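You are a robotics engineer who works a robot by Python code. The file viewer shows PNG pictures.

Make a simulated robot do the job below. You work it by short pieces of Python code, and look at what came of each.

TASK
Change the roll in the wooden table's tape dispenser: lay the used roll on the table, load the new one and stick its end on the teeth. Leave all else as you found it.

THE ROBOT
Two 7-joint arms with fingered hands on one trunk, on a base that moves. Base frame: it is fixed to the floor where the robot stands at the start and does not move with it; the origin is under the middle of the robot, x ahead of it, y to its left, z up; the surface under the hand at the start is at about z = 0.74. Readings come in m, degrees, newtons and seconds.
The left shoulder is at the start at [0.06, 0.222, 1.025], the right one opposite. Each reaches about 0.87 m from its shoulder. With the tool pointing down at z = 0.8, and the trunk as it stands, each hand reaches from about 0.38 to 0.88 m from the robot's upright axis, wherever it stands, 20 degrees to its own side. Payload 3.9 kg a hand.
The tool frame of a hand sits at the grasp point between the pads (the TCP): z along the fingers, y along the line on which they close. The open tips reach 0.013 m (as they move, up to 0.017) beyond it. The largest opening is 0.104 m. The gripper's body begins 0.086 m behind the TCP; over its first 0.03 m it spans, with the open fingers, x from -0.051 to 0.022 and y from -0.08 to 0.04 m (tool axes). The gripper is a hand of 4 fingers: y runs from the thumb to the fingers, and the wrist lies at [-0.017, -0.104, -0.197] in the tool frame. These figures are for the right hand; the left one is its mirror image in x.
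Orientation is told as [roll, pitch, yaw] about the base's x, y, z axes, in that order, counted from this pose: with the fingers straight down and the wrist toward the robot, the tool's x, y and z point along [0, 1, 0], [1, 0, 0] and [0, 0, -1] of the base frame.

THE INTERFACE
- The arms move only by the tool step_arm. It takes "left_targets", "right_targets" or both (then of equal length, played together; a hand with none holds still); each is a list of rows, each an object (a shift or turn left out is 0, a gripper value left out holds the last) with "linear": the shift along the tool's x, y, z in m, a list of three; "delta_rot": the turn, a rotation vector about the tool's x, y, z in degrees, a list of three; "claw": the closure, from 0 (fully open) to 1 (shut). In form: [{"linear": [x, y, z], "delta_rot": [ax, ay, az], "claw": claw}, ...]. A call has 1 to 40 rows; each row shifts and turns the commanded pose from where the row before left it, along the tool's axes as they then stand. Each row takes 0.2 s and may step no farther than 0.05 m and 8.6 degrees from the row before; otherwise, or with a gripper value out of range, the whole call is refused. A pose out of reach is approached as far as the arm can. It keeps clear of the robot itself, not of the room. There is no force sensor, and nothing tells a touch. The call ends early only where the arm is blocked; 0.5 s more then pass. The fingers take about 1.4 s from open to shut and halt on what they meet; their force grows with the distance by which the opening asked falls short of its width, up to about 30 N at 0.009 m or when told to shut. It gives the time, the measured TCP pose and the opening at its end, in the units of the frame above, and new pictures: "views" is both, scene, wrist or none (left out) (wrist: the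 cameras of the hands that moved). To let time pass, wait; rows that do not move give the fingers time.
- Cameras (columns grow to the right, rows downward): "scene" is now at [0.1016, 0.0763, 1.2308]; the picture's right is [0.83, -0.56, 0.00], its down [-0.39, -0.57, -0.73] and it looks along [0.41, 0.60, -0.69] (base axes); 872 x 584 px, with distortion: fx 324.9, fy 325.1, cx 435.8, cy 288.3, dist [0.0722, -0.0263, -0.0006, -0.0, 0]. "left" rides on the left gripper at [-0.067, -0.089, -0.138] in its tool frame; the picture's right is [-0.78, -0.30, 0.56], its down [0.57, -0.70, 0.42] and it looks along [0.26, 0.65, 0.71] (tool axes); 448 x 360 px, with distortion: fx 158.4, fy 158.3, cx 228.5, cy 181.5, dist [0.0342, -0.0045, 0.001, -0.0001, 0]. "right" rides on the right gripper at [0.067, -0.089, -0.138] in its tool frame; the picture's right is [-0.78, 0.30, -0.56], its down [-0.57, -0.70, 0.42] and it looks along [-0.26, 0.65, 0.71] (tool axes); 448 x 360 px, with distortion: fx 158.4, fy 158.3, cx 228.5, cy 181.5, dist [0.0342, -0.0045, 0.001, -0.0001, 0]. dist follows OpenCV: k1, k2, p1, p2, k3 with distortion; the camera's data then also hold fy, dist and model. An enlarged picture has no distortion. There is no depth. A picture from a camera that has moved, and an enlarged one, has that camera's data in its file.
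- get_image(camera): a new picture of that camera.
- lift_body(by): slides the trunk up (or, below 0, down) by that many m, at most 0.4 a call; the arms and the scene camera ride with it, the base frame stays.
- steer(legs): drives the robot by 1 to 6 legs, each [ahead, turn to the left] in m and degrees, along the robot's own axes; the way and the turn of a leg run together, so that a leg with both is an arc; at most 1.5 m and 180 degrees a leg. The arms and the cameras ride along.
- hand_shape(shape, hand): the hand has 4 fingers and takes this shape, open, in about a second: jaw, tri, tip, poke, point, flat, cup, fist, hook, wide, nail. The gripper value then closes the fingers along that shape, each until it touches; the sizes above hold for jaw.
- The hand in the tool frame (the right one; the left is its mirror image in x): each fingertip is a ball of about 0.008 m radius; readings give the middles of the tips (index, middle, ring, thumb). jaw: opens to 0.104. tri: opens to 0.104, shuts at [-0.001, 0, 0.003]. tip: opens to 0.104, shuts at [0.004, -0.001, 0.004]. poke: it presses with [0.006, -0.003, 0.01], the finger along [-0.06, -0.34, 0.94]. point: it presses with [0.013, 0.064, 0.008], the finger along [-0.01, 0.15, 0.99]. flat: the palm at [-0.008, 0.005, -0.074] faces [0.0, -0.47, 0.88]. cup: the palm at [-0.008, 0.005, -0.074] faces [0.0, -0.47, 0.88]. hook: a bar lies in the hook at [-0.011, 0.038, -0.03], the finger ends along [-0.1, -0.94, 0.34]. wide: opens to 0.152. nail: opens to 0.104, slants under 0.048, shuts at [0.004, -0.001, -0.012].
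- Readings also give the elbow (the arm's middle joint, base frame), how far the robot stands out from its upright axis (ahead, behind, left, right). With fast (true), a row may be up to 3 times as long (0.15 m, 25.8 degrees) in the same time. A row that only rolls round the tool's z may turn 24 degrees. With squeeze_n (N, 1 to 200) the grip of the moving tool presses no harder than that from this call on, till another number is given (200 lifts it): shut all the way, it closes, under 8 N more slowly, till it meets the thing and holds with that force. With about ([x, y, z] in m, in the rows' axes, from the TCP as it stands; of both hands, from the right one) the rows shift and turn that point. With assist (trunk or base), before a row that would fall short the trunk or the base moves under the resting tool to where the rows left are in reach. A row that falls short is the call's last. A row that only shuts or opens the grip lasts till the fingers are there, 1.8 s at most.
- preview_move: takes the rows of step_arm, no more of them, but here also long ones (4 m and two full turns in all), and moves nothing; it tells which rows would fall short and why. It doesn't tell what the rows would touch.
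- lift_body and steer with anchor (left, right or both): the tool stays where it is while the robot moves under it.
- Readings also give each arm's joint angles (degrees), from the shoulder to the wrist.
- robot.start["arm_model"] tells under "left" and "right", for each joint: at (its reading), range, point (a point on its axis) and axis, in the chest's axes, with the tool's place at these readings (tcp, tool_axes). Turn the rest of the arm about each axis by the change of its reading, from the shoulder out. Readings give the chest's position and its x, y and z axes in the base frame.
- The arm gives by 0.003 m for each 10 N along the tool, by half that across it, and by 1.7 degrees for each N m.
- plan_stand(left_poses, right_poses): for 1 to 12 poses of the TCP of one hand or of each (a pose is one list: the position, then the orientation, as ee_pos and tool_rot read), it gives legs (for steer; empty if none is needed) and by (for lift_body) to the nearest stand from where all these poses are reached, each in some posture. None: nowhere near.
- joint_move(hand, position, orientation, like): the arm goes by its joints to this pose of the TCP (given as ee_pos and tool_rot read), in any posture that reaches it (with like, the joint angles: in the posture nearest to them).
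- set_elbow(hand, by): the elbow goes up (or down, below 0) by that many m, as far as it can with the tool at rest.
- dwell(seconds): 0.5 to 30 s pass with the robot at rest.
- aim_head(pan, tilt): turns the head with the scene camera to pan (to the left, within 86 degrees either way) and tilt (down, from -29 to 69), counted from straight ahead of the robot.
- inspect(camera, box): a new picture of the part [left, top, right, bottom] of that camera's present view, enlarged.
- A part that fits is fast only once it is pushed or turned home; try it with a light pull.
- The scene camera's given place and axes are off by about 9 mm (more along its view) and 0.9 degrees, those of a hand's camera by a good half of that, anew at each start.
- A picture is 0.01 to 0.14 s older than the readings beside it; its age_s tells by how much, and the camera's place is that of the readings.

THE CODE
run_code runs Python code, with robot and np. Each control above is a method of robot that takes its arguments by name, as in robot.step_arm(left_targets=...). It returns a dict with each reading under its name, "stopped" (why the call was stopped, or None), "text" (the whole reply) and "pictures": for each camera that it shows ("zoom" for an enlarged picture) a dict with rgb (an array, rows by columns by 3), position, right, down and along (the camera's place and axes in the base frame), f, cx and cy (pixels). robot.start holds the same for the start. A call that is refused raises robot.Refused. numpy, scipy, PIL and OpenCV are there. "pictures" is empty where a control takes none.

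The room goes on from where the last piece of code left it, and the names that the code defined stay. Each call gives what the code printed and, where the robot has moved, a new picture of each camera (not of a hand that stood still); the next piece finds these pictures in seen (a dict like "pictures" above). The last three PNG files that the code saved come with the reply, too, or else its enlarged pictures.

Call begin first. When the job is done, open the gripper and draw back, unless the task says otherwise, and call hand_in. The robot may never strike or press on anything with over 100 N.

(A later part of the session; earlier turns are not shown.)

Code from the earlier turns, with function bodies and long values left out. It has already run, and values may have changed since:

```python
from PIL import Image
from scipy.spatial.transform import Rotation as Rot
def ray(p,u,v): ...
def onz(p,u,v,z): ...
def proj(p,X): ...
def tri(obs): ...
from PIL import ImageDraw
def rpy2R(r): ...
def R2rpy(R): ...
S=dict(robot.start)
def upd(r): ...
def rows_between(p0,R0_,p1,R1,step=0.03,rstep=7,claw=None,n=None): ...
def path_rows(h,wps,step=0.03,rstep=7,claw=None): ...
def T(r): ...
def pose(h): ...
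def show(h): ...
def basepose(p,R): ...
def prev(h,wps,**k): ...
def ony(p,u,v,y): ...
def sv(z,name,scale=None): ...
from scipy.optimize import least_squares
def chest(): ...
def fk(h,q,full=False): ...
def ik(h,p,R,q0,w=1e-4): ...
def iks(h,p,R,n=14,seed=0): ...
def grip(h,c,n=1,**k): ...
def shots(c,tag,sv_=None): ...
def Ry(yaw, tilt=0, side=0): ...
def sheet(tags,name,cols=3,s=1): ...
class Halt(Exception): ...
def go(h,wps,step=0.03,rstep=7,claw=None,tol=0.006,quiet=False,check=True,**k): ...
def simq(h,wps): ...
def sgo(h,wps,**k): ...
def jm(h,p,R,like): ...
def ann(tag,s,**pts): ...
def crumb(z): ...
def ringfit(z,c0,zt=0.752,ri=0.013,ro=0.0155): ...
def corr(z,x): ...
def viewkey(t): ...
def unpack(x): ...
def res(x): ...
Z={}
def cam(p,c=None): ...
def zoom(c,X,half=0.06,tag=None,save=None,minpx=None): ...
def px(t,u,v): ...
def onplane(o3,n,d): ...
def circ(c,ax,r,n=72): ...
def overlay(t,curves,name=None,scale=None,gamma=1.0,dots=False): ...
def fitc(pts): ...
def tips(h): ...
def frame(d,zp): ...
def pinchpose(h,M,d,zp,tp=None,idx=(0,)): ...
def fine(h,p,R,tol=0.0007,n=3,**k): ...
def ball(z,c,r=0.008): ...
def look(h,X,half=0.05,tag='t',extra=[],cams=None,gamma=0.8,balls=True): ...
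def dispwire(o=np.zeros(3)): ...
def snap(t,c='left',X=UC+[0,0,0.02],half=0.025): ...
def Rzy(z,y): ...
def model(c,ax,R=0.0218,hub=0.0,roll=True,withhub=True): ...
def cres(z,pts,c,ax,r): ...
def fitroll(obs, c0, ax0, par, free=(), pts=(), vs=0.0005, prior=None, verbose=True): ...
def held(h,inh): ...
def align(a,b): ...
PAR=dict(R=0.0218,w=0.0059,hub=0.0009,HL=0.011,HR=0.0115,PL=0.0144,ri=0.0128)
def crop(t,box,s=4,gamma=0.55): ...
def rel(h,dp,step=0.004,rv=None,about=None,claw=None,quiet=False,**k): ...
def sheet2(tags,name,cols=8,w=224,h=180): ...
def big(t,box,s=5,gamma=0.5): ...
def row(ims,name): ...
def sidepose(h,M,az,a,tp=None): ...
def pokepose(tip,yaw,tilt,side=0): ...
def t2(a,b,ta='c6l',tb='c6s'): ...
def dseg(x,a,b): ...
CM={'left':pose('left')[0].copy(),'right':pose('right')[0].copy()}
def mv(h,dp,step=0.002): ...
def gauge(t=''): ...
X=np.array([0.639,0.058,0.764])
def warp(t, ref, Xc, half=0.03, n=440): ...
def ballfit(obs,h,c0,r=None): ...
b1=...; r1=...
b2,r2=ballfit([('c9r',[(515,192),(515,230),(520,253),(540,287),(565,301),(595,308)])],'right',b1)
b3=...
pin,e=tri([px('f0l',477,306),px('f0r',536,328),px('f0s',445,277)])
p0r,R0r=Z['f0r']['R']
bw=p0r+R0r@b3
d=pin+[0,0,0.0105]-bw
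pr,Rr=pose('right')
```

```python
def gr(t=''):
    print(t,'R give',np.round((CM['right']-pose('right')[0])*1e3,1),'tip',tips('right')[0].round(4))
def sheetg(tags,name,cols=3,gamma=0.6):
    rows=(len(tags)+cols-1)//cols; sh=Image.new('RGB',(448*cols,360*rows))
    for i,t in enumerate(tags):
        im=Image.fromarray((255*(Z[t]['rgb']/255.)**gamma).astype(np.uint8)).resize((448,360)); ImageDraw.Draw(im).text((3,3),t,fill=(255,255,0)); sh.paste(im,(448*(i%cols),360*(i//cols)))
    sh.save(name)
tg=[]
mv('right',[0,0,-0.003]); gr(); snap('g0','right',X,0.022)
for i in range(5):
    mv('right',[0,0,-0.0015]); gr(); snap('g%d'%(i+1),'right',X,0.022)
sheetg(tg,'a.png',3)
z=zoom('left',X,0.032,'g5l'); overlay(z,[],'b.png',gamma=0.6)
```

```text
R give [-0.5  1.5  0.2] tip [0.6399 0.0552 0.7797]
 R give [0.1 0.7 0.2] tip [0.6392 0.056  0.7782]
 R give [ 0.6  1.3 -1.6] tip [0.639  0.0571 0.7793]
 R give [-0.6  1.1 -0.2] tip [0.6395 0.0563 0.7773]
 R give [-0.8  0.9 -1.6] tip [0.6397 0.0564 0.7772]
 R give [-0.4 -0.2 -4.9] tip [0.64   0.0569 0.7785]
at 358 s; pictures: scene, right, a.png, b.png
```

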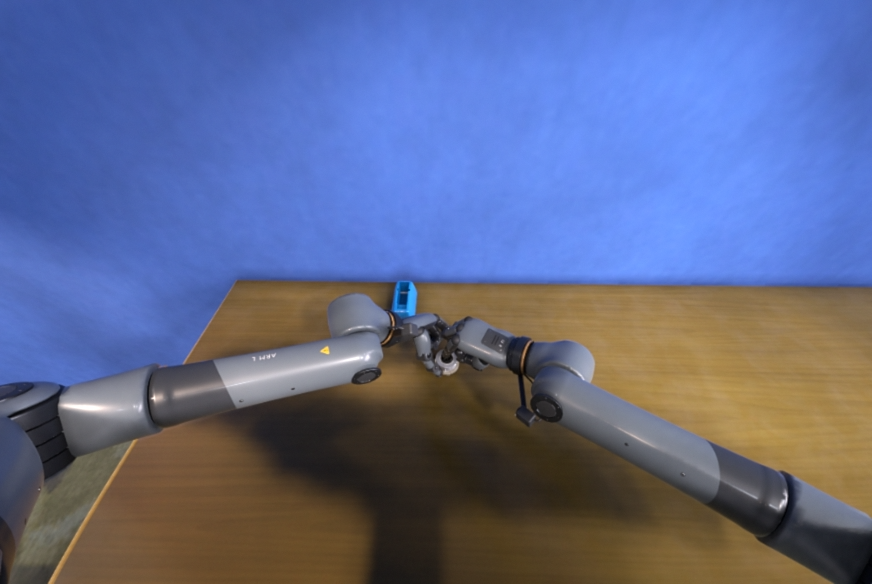

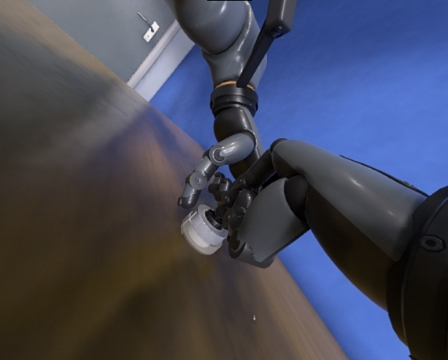

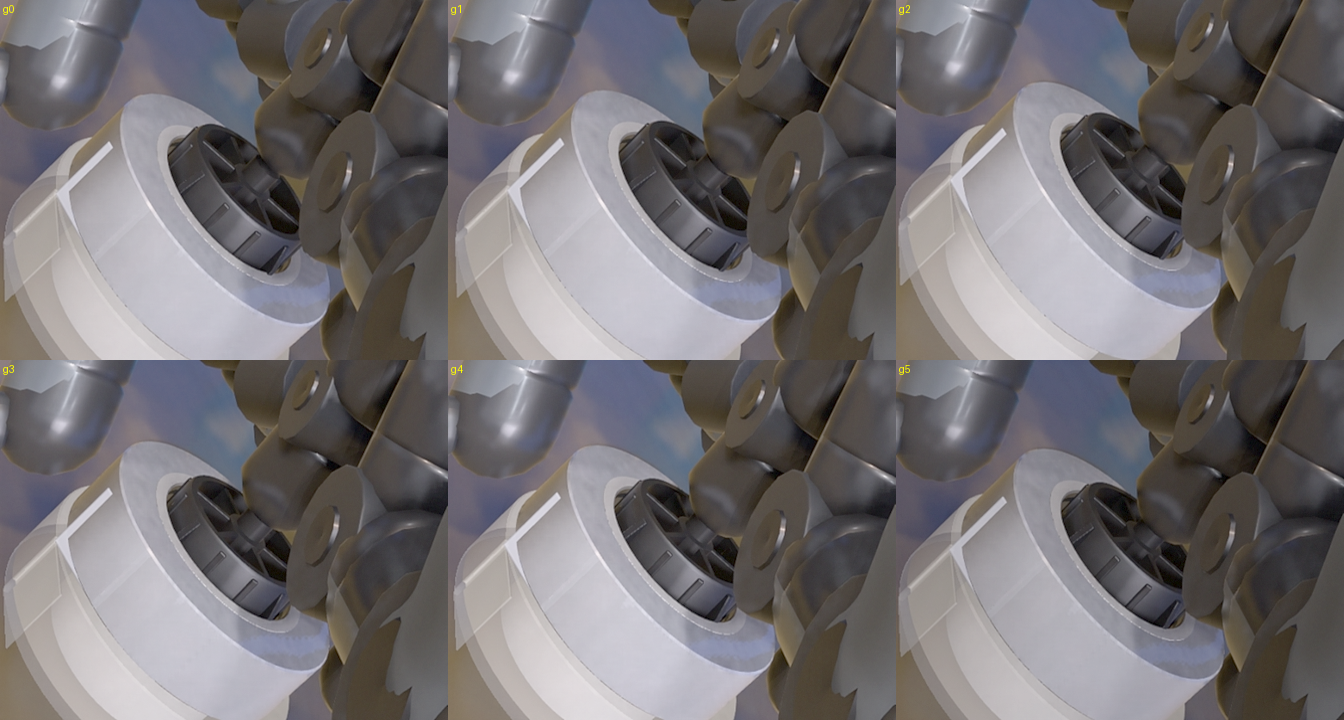

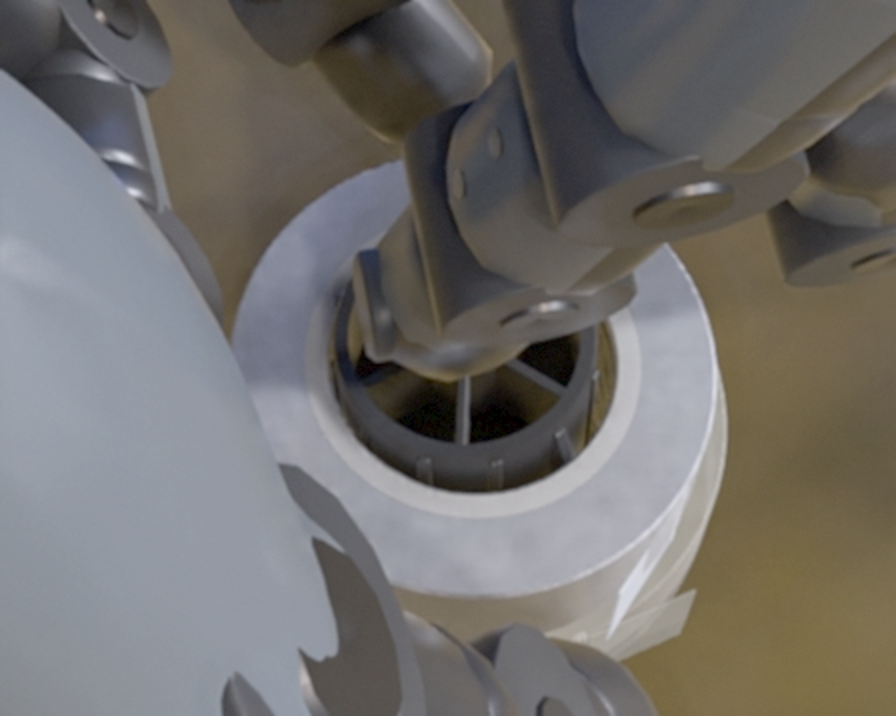

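```python
mv('right',[0,0,0.009],0.003); gr()
zoom('left',X,0.032,'g6l')
print(onz(*px('g6l',470,310),0.7726))
tpc2=np.array([[-0.0091,0.0254,0.0039],[0,0,0],[0,0,0],[0.0013,-0.0286,0.0032]])
pL,RL=sidepose('left',np.array([0.6393,0.0562,0.7597]),-30,35,tpc2)
print(pL,R2rpy(RL)); show('left')
fine('left',pL,RL,step=0.002)
grip('left',0.6,n=1,squeeze_n=15); grip('left',1.0,n=1,squeeze_n=15); show('left'); print(tips('left'))
CM['left']=pose('left')[0].copy()
for c,nm in (('left','a.png'),('right','b.png')):
    z=zoom(c,X,0.032,'g7'+c[0]); overlay(z,[],nm,gamma=0.6)
```

```text
R give [-0.3 -0.3  0.1] tip [0.6384 0.0549 0.7825]
[0.6392 0.0566 0.7726]
[0.6427 0.0605 0.7602] [-34.607    5.6376 -20.6263]
left pos [0.6415 0.0614 0.7626] rpy [-34.6   5.6 -21.1] gap 0.0527 q [42.0, 50.7, -69.1, 111.9, 48.6, -35.5, 65.7] elbow [0.3982 0.4879 0.9951] t 358.7
left pos [0.643  0.0599 0.7602] rpy [-34.5   5.7 -20.5] gap 0.0527 q [41.6, 50.3, -69.0, 111.4, 47.8, -35.5, 66.2] elbow [0.3994 0.4885 0.9918] t 359.8
left pos [0.643  0.0597 0.7605] rpy [-34.6   5.6 -20.5] gap 0.0373 q [41.6, 50.3, -69.0, 111.4, 47.8, -35.5, 66.2] elbow [0.3994 0.4885 0.9918] t 362.0
[[0.6626 0.0417 0.7598]
 [0.6576 0.0973 0.8012]
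 [0.6623 0.1176 0.7959]
 [0.6154 0.0693 0.7606]]
at 362 s; pictures: scene, right, left, a.png, b.png
```

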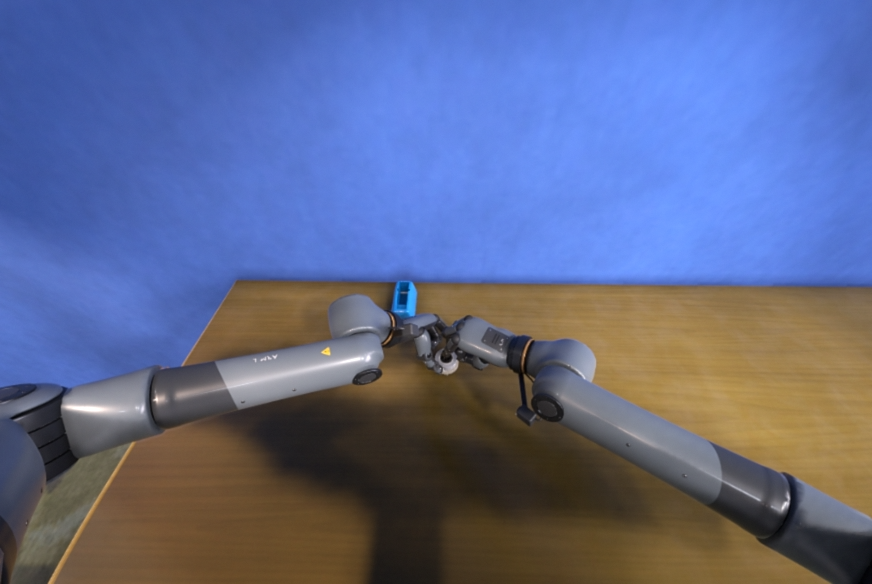

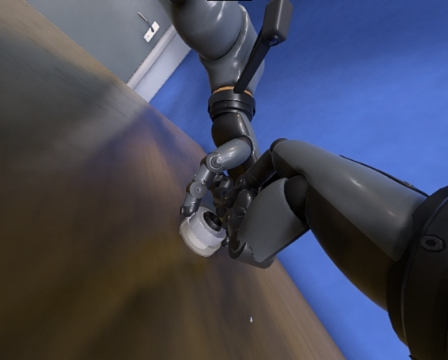

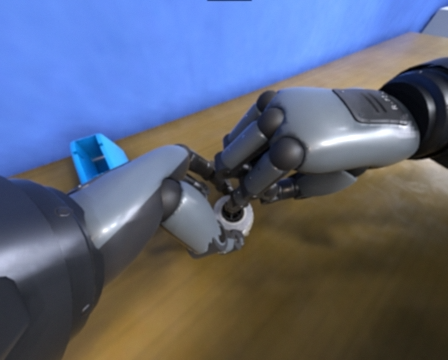

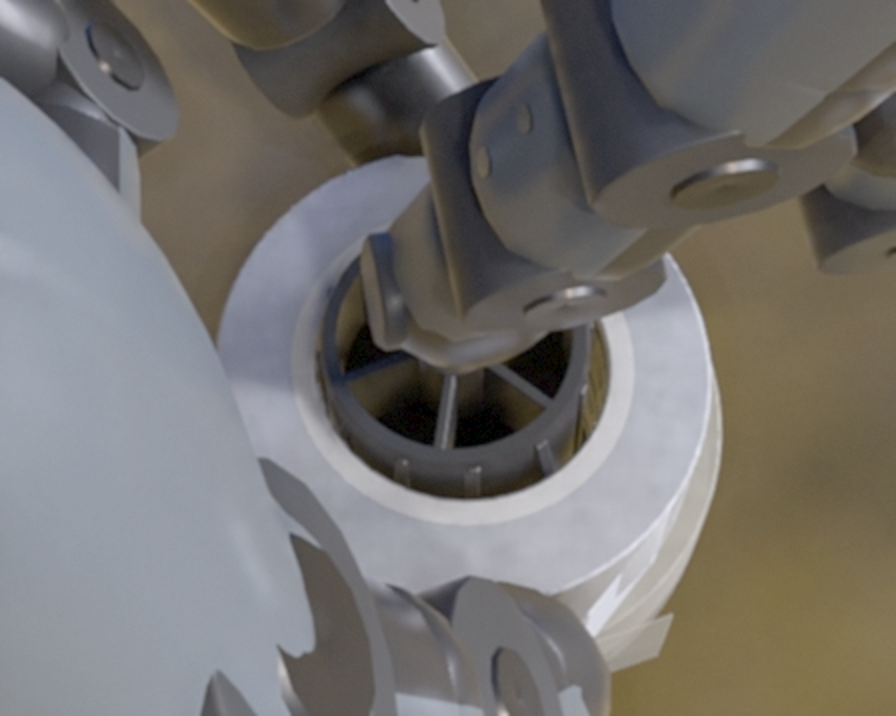

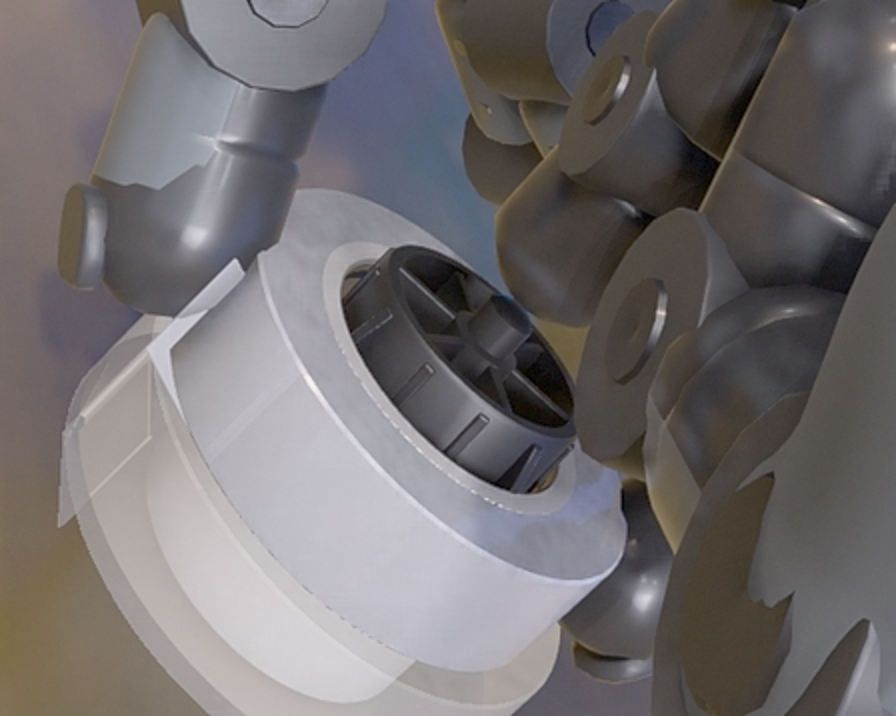

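```python
CM['right']=pose('right')[0].copy()
tg=[]; tl=[]
def both(dl,dr,n=1):
    rows={}
    for h,d in (('left',dl),('right',dr)):
        p,R=pose(h); rows[h+'_targets']=[{'linear':[float(x) for x in R.T@np.array(d,float)/n]}]*n; CM[h]=CM[h]+np.array(d,float)
    r=upd(robot.step_arm(**rows))
    if r.get('stopped'): print(r['stopped']); raise Halt('stopped')
def sn(t):
    zoom('right',X,0.022,t+'r'); zoom('left',X,0.022,t+'l'); tg.append(t+'r'); tl.append(t+'l')
mv('right',[0,-0.0005,-0.0065]); gauge(); sn('h0')
for i in range(3):
    both([0,0,0.0015],[0,-0.0003,-0.0008]); gauge(); sn('h%d'%(i+1))
sheetg(tg+tl,'a.png',4)
```

```text
L [-0.  -0.4  0.3] z 0.7602 tips [0.7594 0.7601] | R [-1.1 -1.1 -1.7] tip [0.6405 0.0583 0.7777]
 L [ 0.2 -0.5  1.3] z 0.7607 tips [0.76   0.7605] | R [ 0.  -0.8 -2.5] tip [0.6405 0.0592 0.7779]
 L [ 0.6 -1.   1.8] z 0.7617 tips [0.761 0.761] | R [-0.7  0.2 -2.6] tip [0.6401 0.0545 0.7772]
 L [ 1.  -1.4  3.2] z 0.7618 tips [0.7611 0.7612] | R [-0.7  0.1 -3.3] tip [0.64   0.0566 0.7768]
at 365 s; pictures: scene, right, a.png
```

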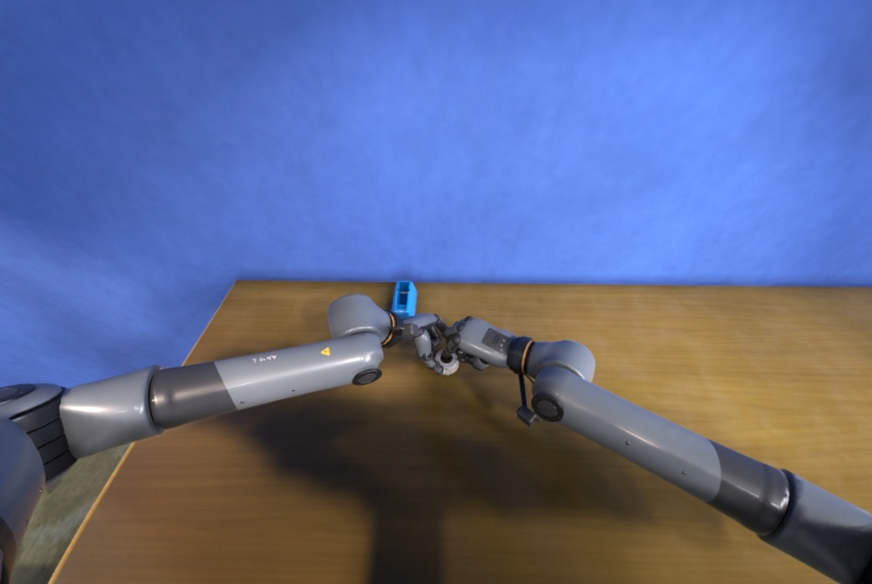

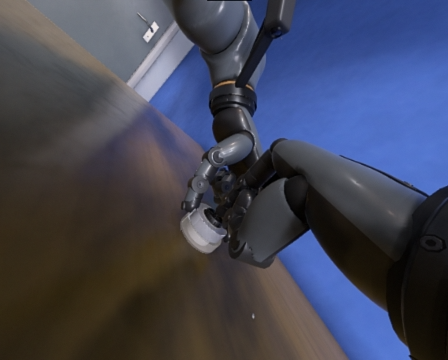

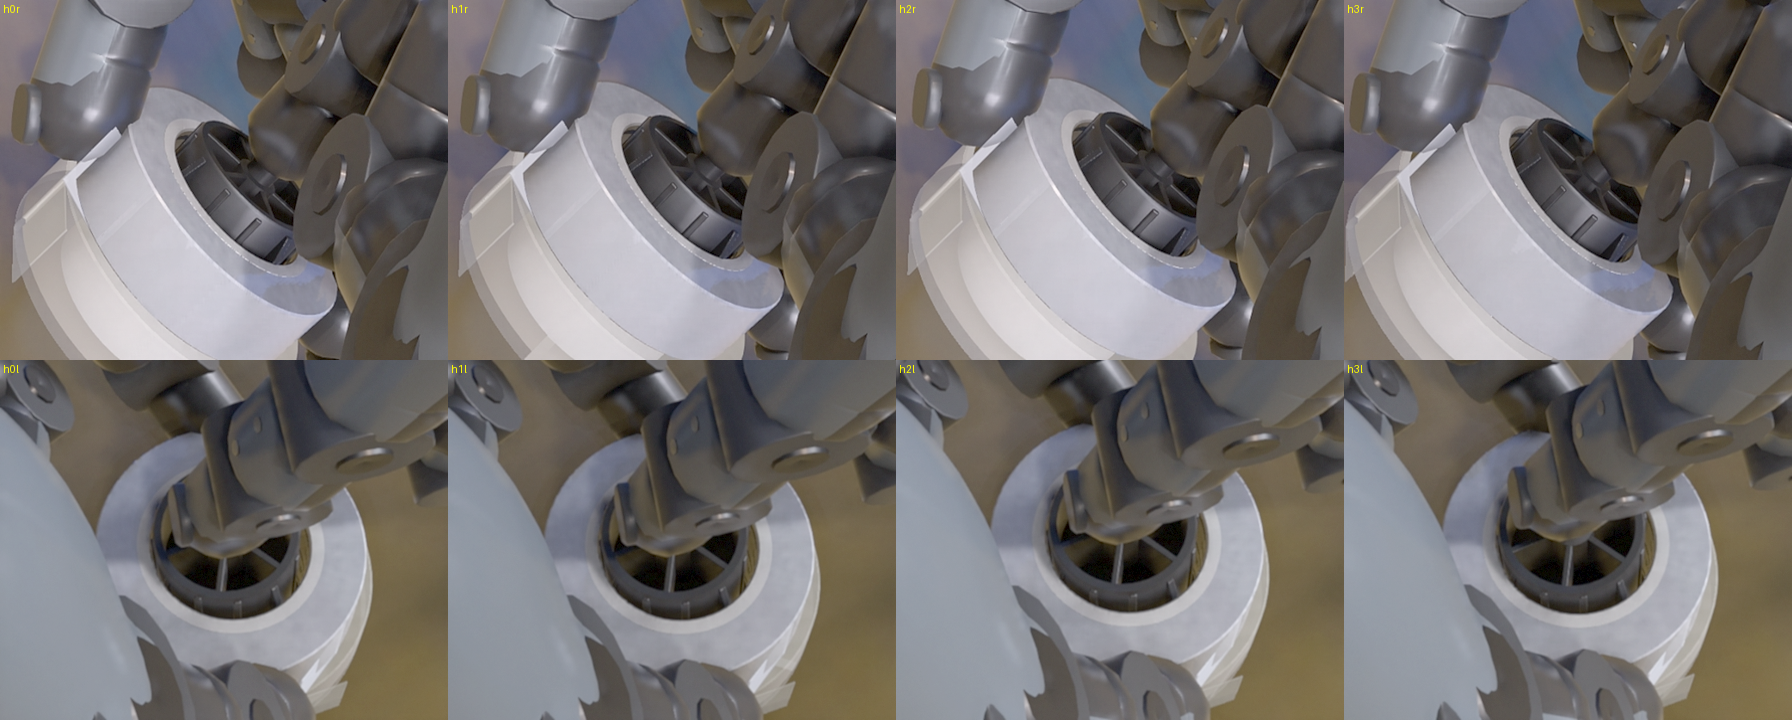

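```python
tg=[]; tl=[]
grip('left',1.0,n=1,squeeze_n=30)
both([0,0,0],[-0.0008,-0.0016,0]); gauge(); sn('i0')
for i in range(3):
    both([0,0,0.0015],[0,-0.0003,-0.0015]); gauge(); sn('i%d'%(i+1))
sheetg(tg+tl,'a.png',4)
```

```text
L [ 1.4 -0.9  3.2] z 0.7618 tips [0.761  0.7611] | R [-1.2 -0.2 -3.2] tip [0.6408 0.0562 0.777 ]
 L [ 1.5 -0.8  4.6] z 0.7619 tips [0.7611 0.7612] | R [-1.2 -0.1 -4.4] tip [0.6407 0.0558 0.7767]
 L [ 1.  -0.   5.7] z 0.7623 tips [0.7608 0.7621] | R [-2.2  0.1 -6.4] tip [0.6404 0.0534 0.7778]
 L [ 1.5 -0.8  5.8] z 0.7637 tips [0.7622 0.7634] | R [-1.6 -0.  -7.8] tip [0.6398 0.0532 0.7777]
at 368 s; pictures: scene, left, a.png
```

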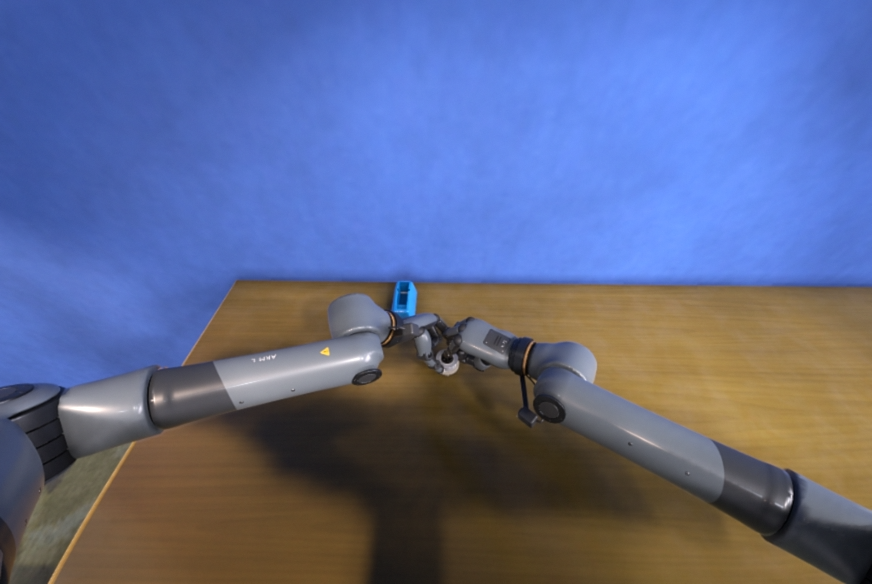

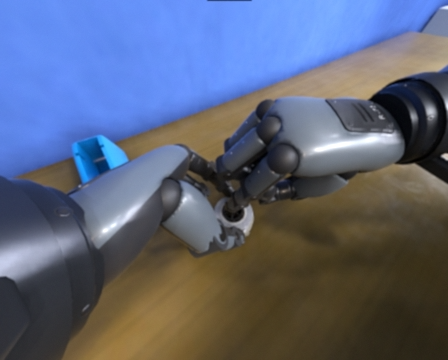

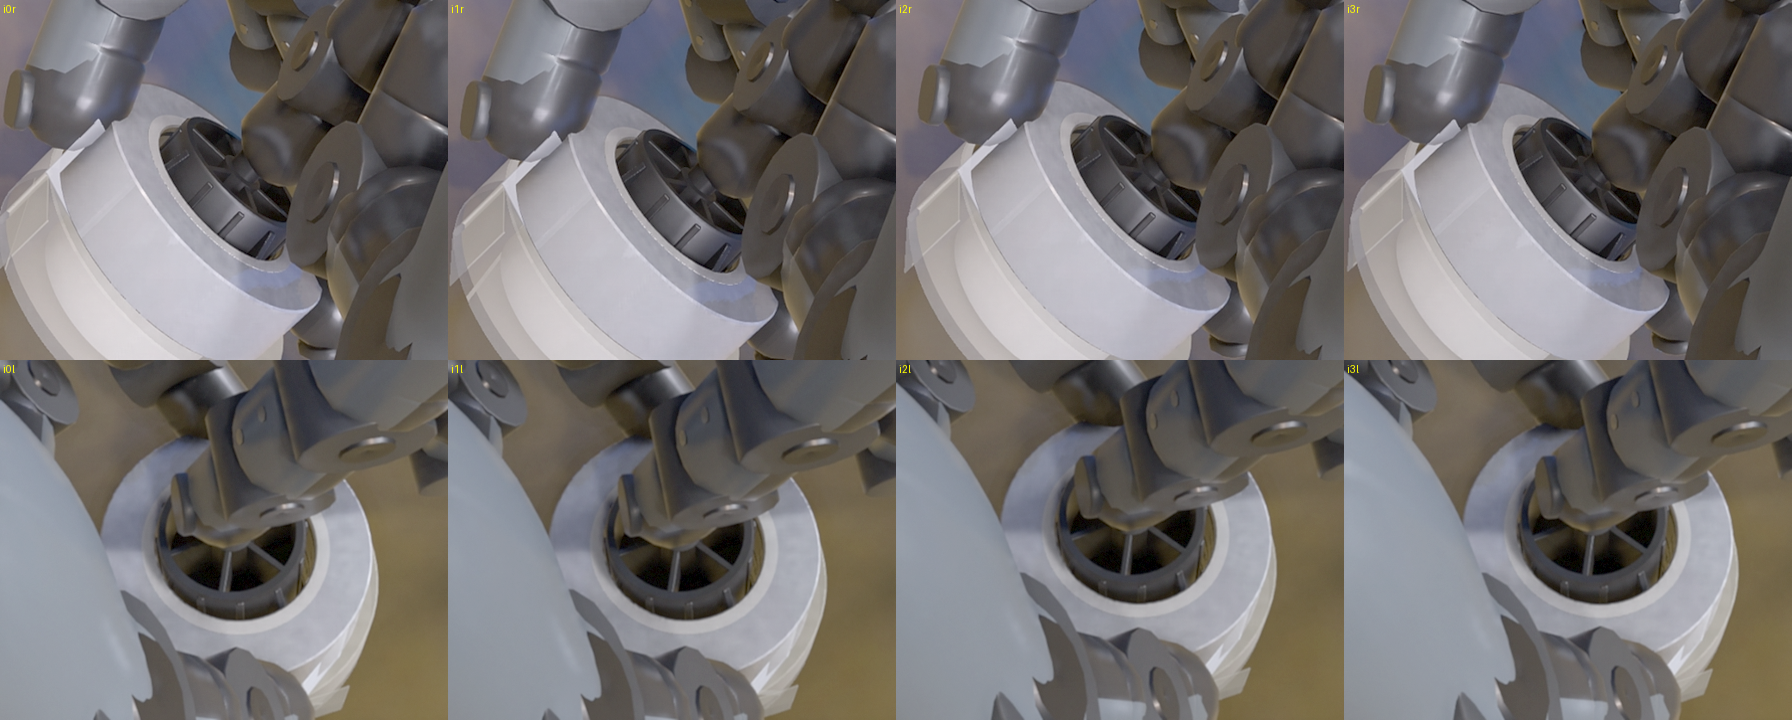

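```python
row([crop('i3r',[300,200,620,560],5,0.5),crop('g7r',[300,200,620,560],5,0.5)],'a.png')
row([crop('v1r',[290,190,450,330],9,0.5),crop('w6_l',[480,170,640,310],9,0.5)],'b.png')
row([crop('y0l',[560,170,720,310],7,0.5),crop('w4_l',[410,220,570,360],7,0.5),crop('y1l',[260,330,420,470],7,0.5)],'c.png')
```

```text
at 368 s; pictures: a.png, b.png, c.png
```

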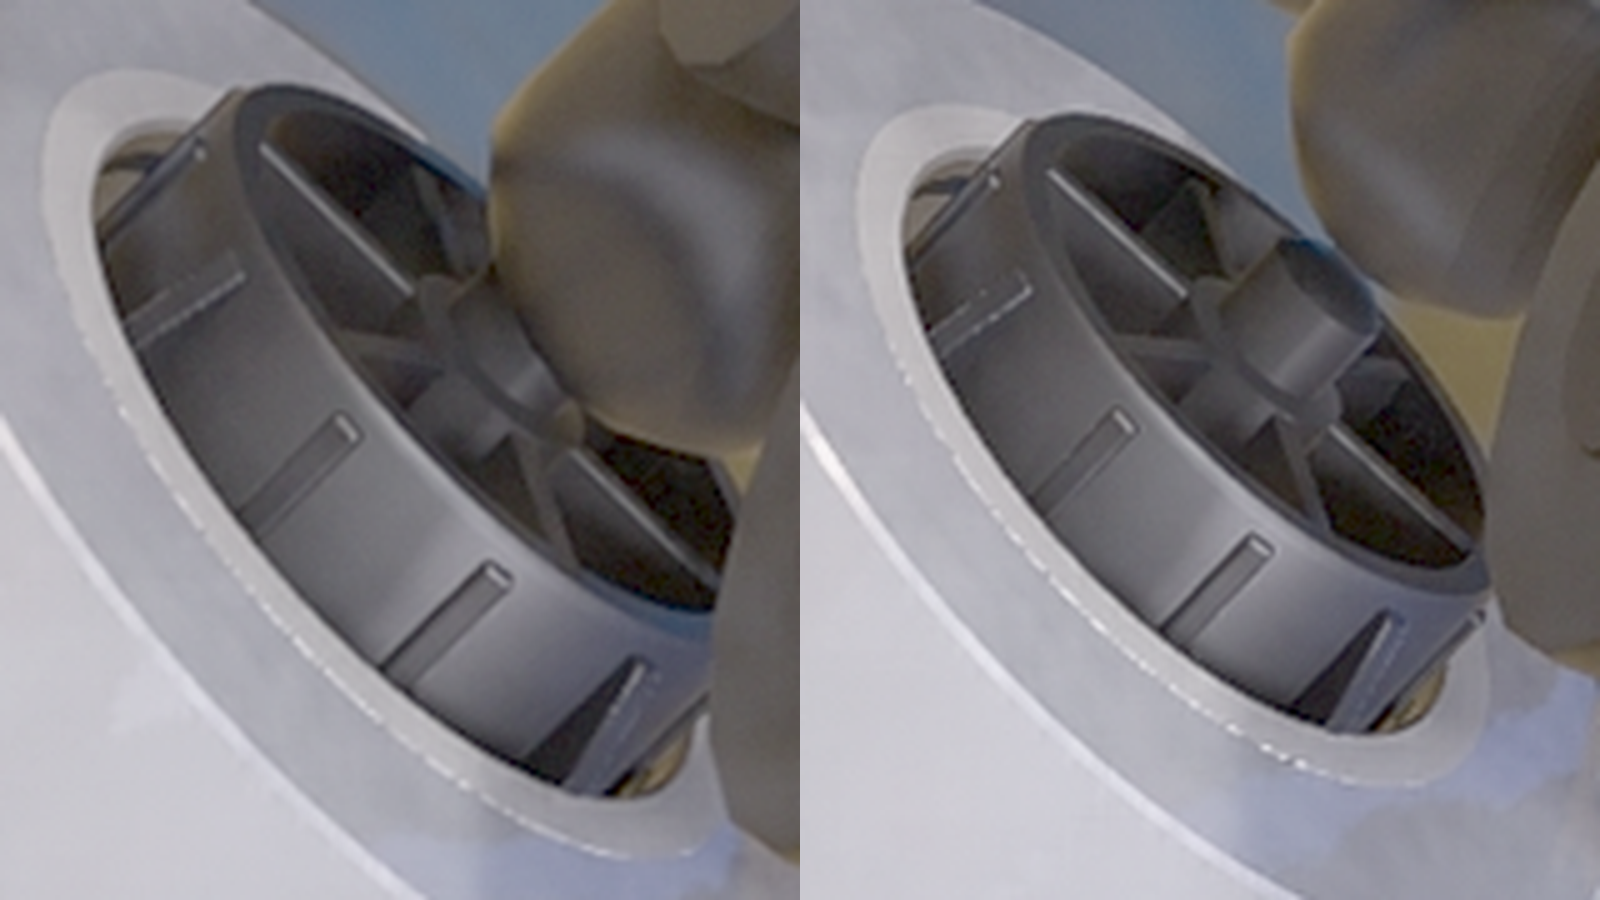

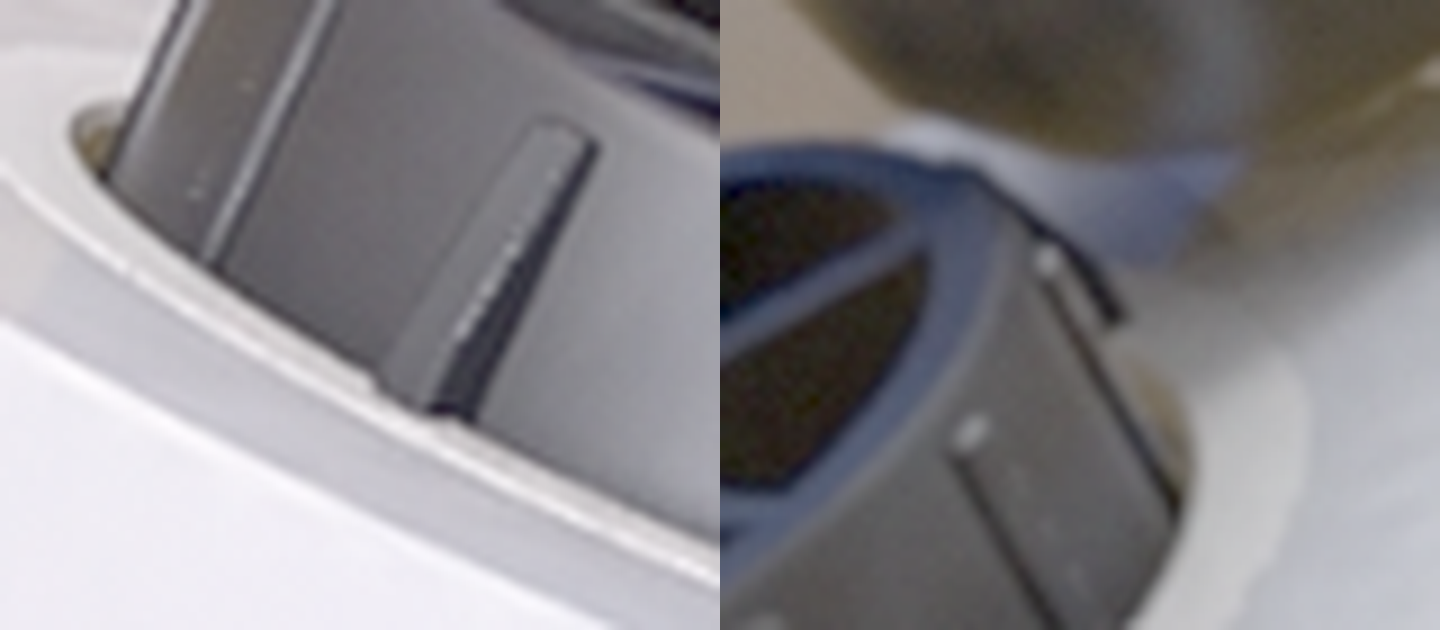

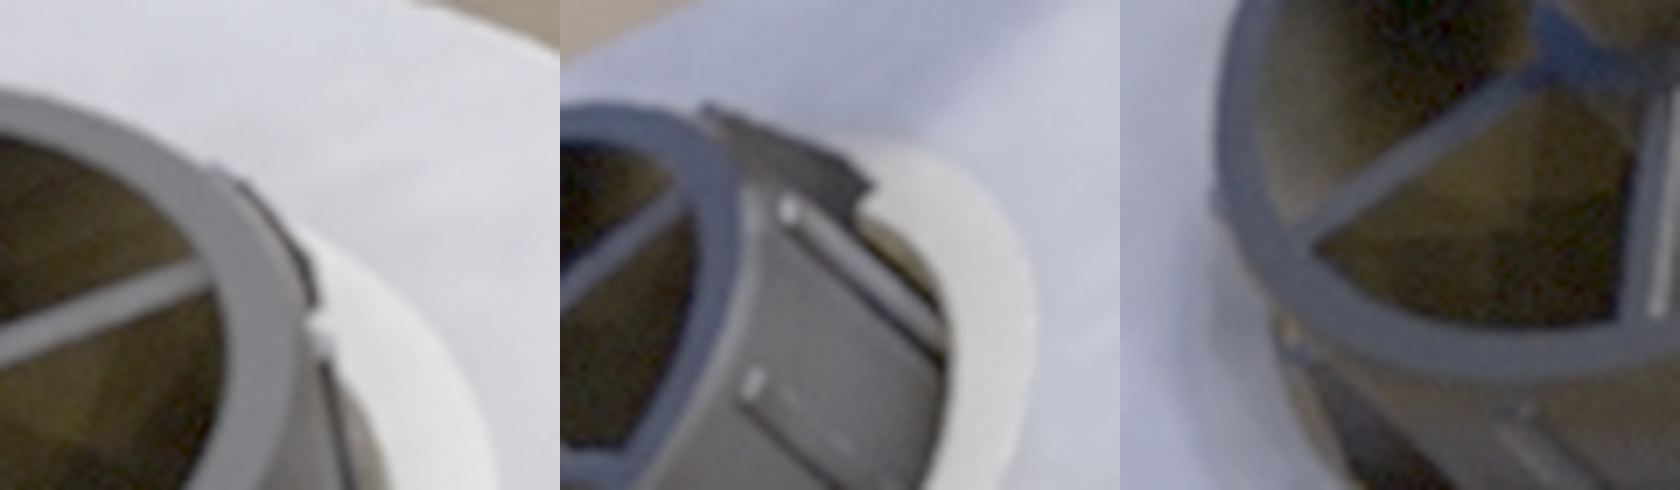

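```python
tg=[]; tl=[]
cc=np.array([0.6395,0.0545,0.76])
def twist(h,deg,c,n=3):
    p,R=pose(h); ax=R.T@np.array([0,0,1.]); ab=R.T@(np.array(c)-p)
    r=upd(robot.step_arm(**{h+'_targets':[{'delta_rot':[float(x) for x in ax*deg/n]}]*n},about=[float(x) for x in ab]))
    Q=Rot.from_euler('z',deg,degrees=True).as_matrix(); CM[h]=CM[h]+(np.array(c)+Q@(p-c)-p)
    if r.get('stopped'): print(r['stopped']); raise Halt('stopped')
twist('left',7,cc); gauge(); sn('j0')
twist('left',-12,cc); gauge(); sn('j1')
twist('left',5,cc); both([0,0,0.0015],[0,0,-0.001]); gauge(); sn('j2')
both([0,0,0.0015],[0,0,-0.001]); gauge(); sn('j3')
sheetg(tg+tl,'a.png',4)
```

```text
L [1.3 0.7 4.3] z 0.7652 tips [0.7636 0.765 ] | R [-1.5  0.2 -8.5] tip [0.6407 0.054  0.7787]
 L [2.4 0.6 4.6] z 0.7649 tips [0.7635 0.7645] | R [-1.3 -0.4 -8.4] tip [0.6404 0.054  0.7778]
 L [ 1.9 -0.5  6.8] z 0.7642 tips [0.7627 0.7639] | R [-1.8 -0.9 -9.3] tip [0.6399 0.053  0.7764]
 L [ 0.4  1.1 -4.2] z 0.7767 tips [0.7808 0.7776] | R [-0.6 -1.2 -9.7] tip [0.6375 0.0517 0.7767]
at 373 s; pictures: scene, left, a.png
```

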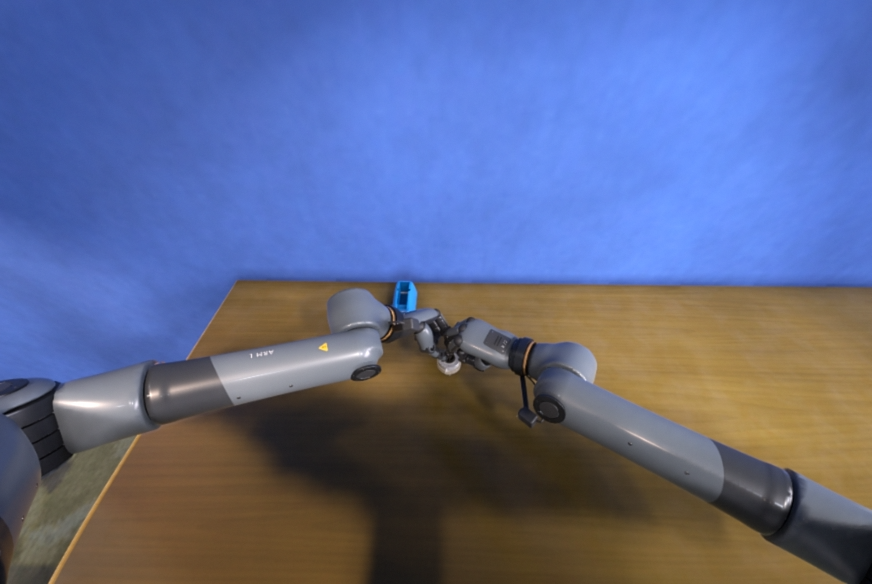

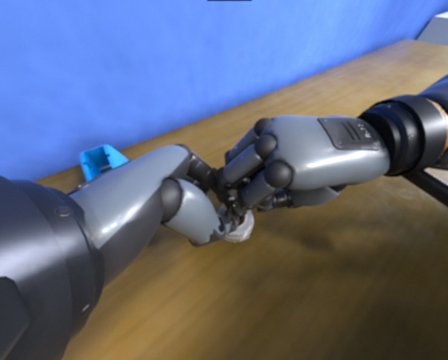

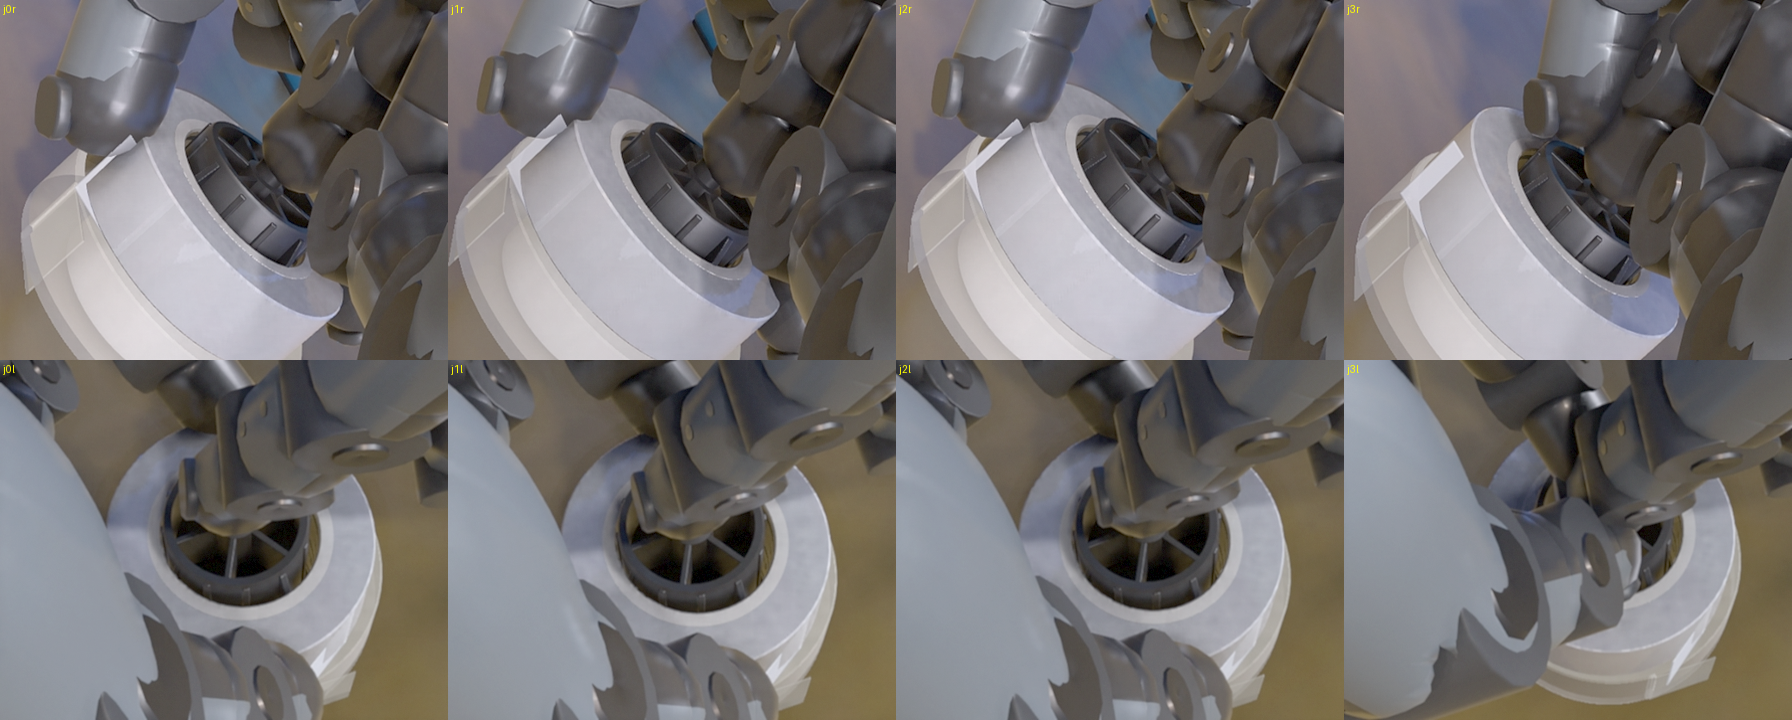

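```python
grip('left',0.45,n=1,squeeze_n=12)
mv('right',[0,0,0.008],0.002); mv('right',[0,0,0.008],0.004); gauge()
mv('right',[-0.006,-0.016,0.003],0.006); gauge()
for c,nm in (('left','a.png'),('right','b.png'),('scene','c.png')):
    z=zoom(c,X,0.032,'k0'+c[0]); overlay(z,[],nm,gamma=0.6)
```

```text
L [ 0.3 -0.8  1.7] z 0.7708 tips [0.7691 0.7723] | R [ 0.4 -0.1 -0.6] tip [0.6368 0.0489 0.7825]
 L [ 0.3 -0.9  1.9] z 0.7706 tips [0.7689 0.7721] | R [ 1.   1.  -0.7] tip [0.6312 0.0366 0.7864]
at 378 s; pictures: scene, right, left, a.png, b.png, c.png
```

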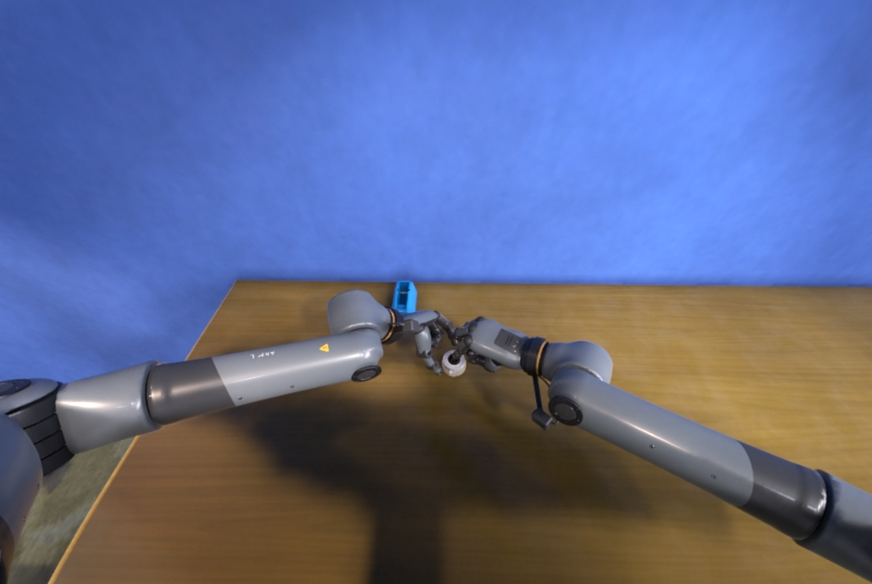

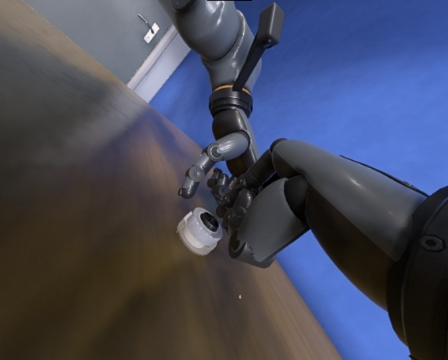

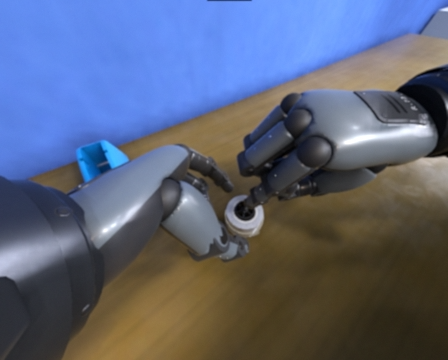

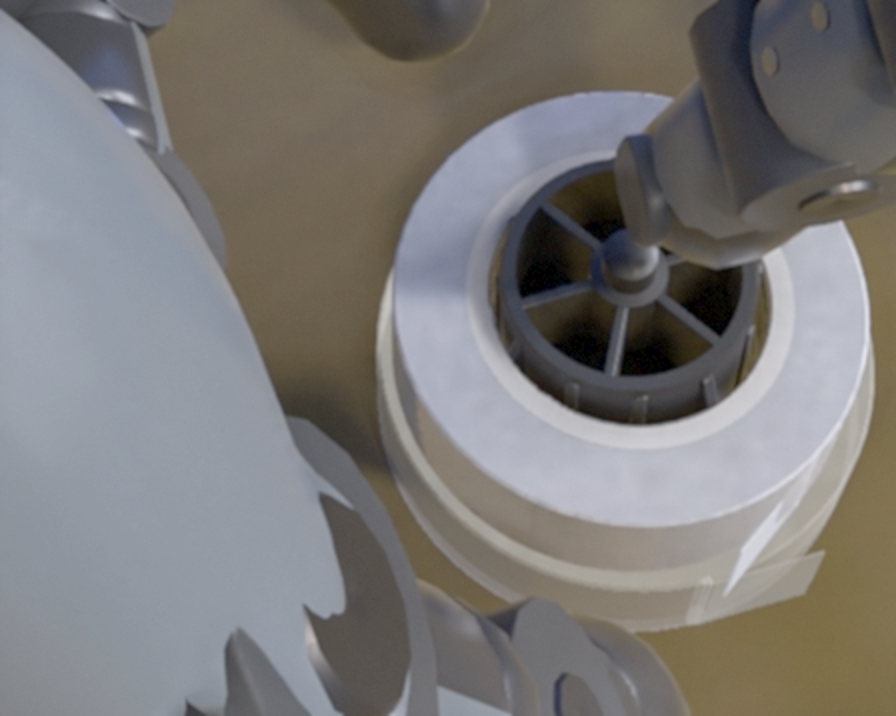

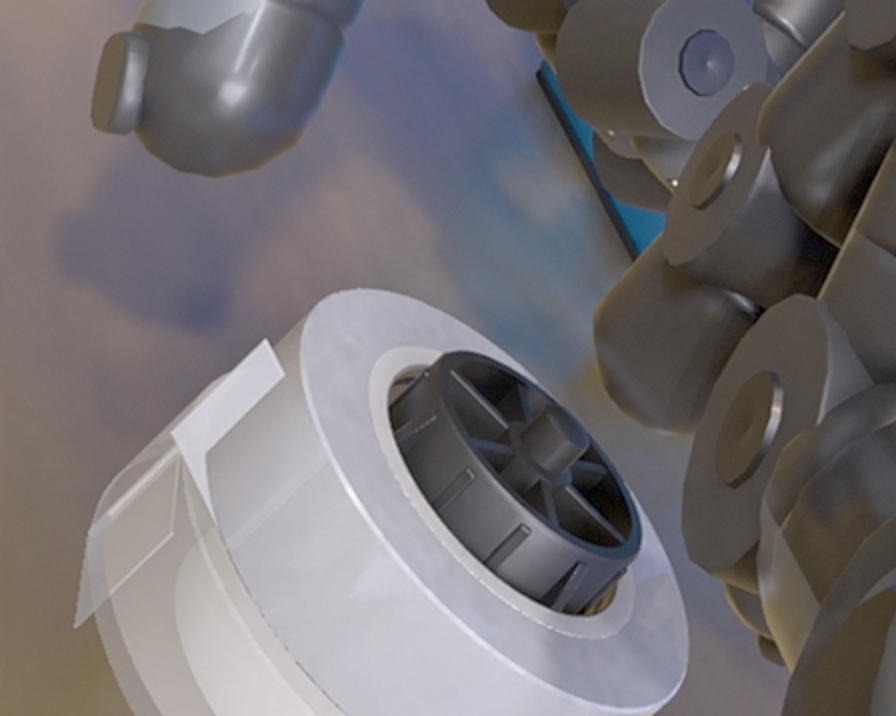

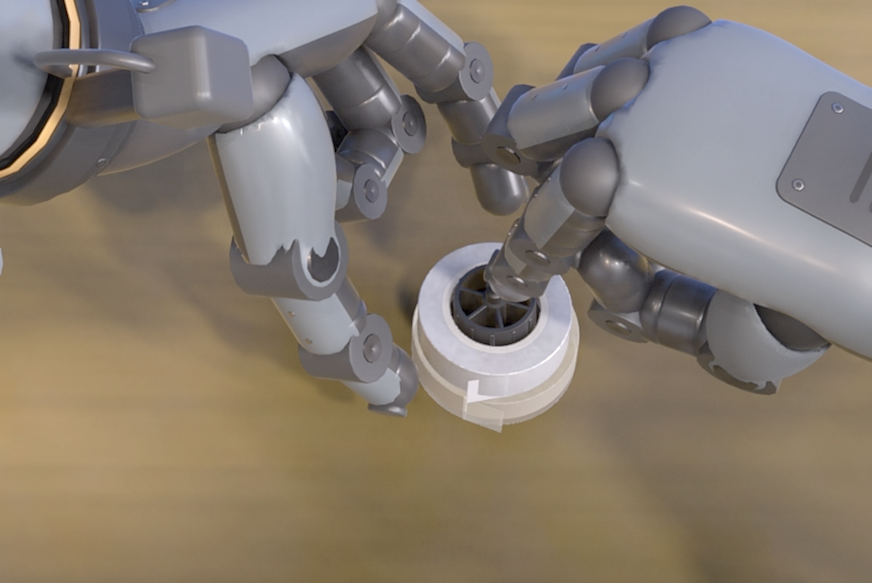

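```python
obs=[('k0r','w','R',[(301,365),(308,315),(335,294),(372,289),(420,302),(470,335),(318,435),(360,510),(430,595),(510,660),(590,703),(660,705),(688,660),(680,595)]),
('k0r','hub+HL','HR',[(440,375),(448,354),(480,354),(530,385),(600,460),(640,530),(630,556),(590,553),(535,517),(480,455),(450,410)]),
('k0l','w','R',[(394,290),(410,205),(470,140),(560,98),(640,92),(845,225),(870,310),(850,405),(790,480),(700,522),(600,523),(500,485),(425,400)]),
('k0l','hub+HL','HR',[(501,275),(515,215),(560,175),(600,162),(757,290),(735,345),(680,385),(620,393),(560,375),(515,325)])]
c,ax,p=fitroll(obs,[0.632,0.042,0.758],[0,0,1],PAR,free=('hub',))
SC=np.array([c[0],c[1],0.7583]); X=SC+[0,0,0.004]
mv('right',[-0.012,-0.026,0.004],0.008)
pL,RL=sidepose('left',np.array([SC[0],SC[1],0.7597]),-30,35,tpc2)
go('left',[(pL+[0,0,0.011],RL)],step=0.006,quiet=True)
grip('left',0.52,n=1)
fine('left',pL,RL,step=0.003)
grip('left',0.6,n=1,squeeze_n=20); grip('left',1.0,n=1,squeeze_n=20); show('left'); print(tips('left'))
pr,Rr=pokepose(SC+[-0.04*np.cos(np.radians(68)),-0.04*np.sin(np.radians(68)),0.0065],68,22,0)
go('right',[(pr+[0,0,0.012],Rr),(pr,Rr)],step=0.006,rstep=4); print(tips('right'))
for c_,nm in (('left','a.png'),('right','b.png'),('scene','c.png')):
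    z=zoom(c_,X+[-0.006,-0.014,0],0.035,'k1'+c_[0]); overlay(z,[],nm,gamma=0.6)
```

```text
c [0.6357 0.0413 0.7585] ax [0.0125 0.0266 0.9996] {'hub': np.float64(-0.24)} rms 2.09 sd [0.55 0.49 0.44 0.17 0.19 0.09] {'k0l': array([-0.8, -0.6, -0.3]), 'k0r': array([0.8, 0.6, 0.3])}
left pos [0.639  0.0453 0.7604] rpy [-34.6   5.6 -20.8] gap 0.0474 q [41.8, 48.2, -69.2, 111.0, 46.0, -36.6, 67.6] elbow [0.404  0.4787 0.9834] t 384.9
left pos [0.6389 0.0453 0.7607] rpy [-34.5   5.7 -20.8] gap 0.0378 q [41.8, 48.2, -69.2, 111.0, 46.0, -36.6, 67.6] elbow [0.4036 0.4798 0.9858] t 386.7
[[0.659  0.0271 0.7602]
 [0.654  0.0834 0.802 ]
 [0.6587 0.1024 0.796 ]
 [0.6134 0.0552 0.7604]]
right pos [0.6271 0.0017 0.768 ] rpy [  0.3 -22.3  68. ] gap 0.0 q [32.9, 69.5, -59.7, 120.2, 91.6, -18.7, -32.7] elbow [ 0.3409 -0.3897  1.04  ] t 388.3
[[ 0.6204  0.0055  0.765 ]
 [ 0.6309 -0.0214  0.8086]
 [ 0.6447 -0.0347  0.8151]
 [ 0.6145 -0.0128  0.8035]]
at 388 s; pictures: scene, right, left, a.png, b.png, c.png
```

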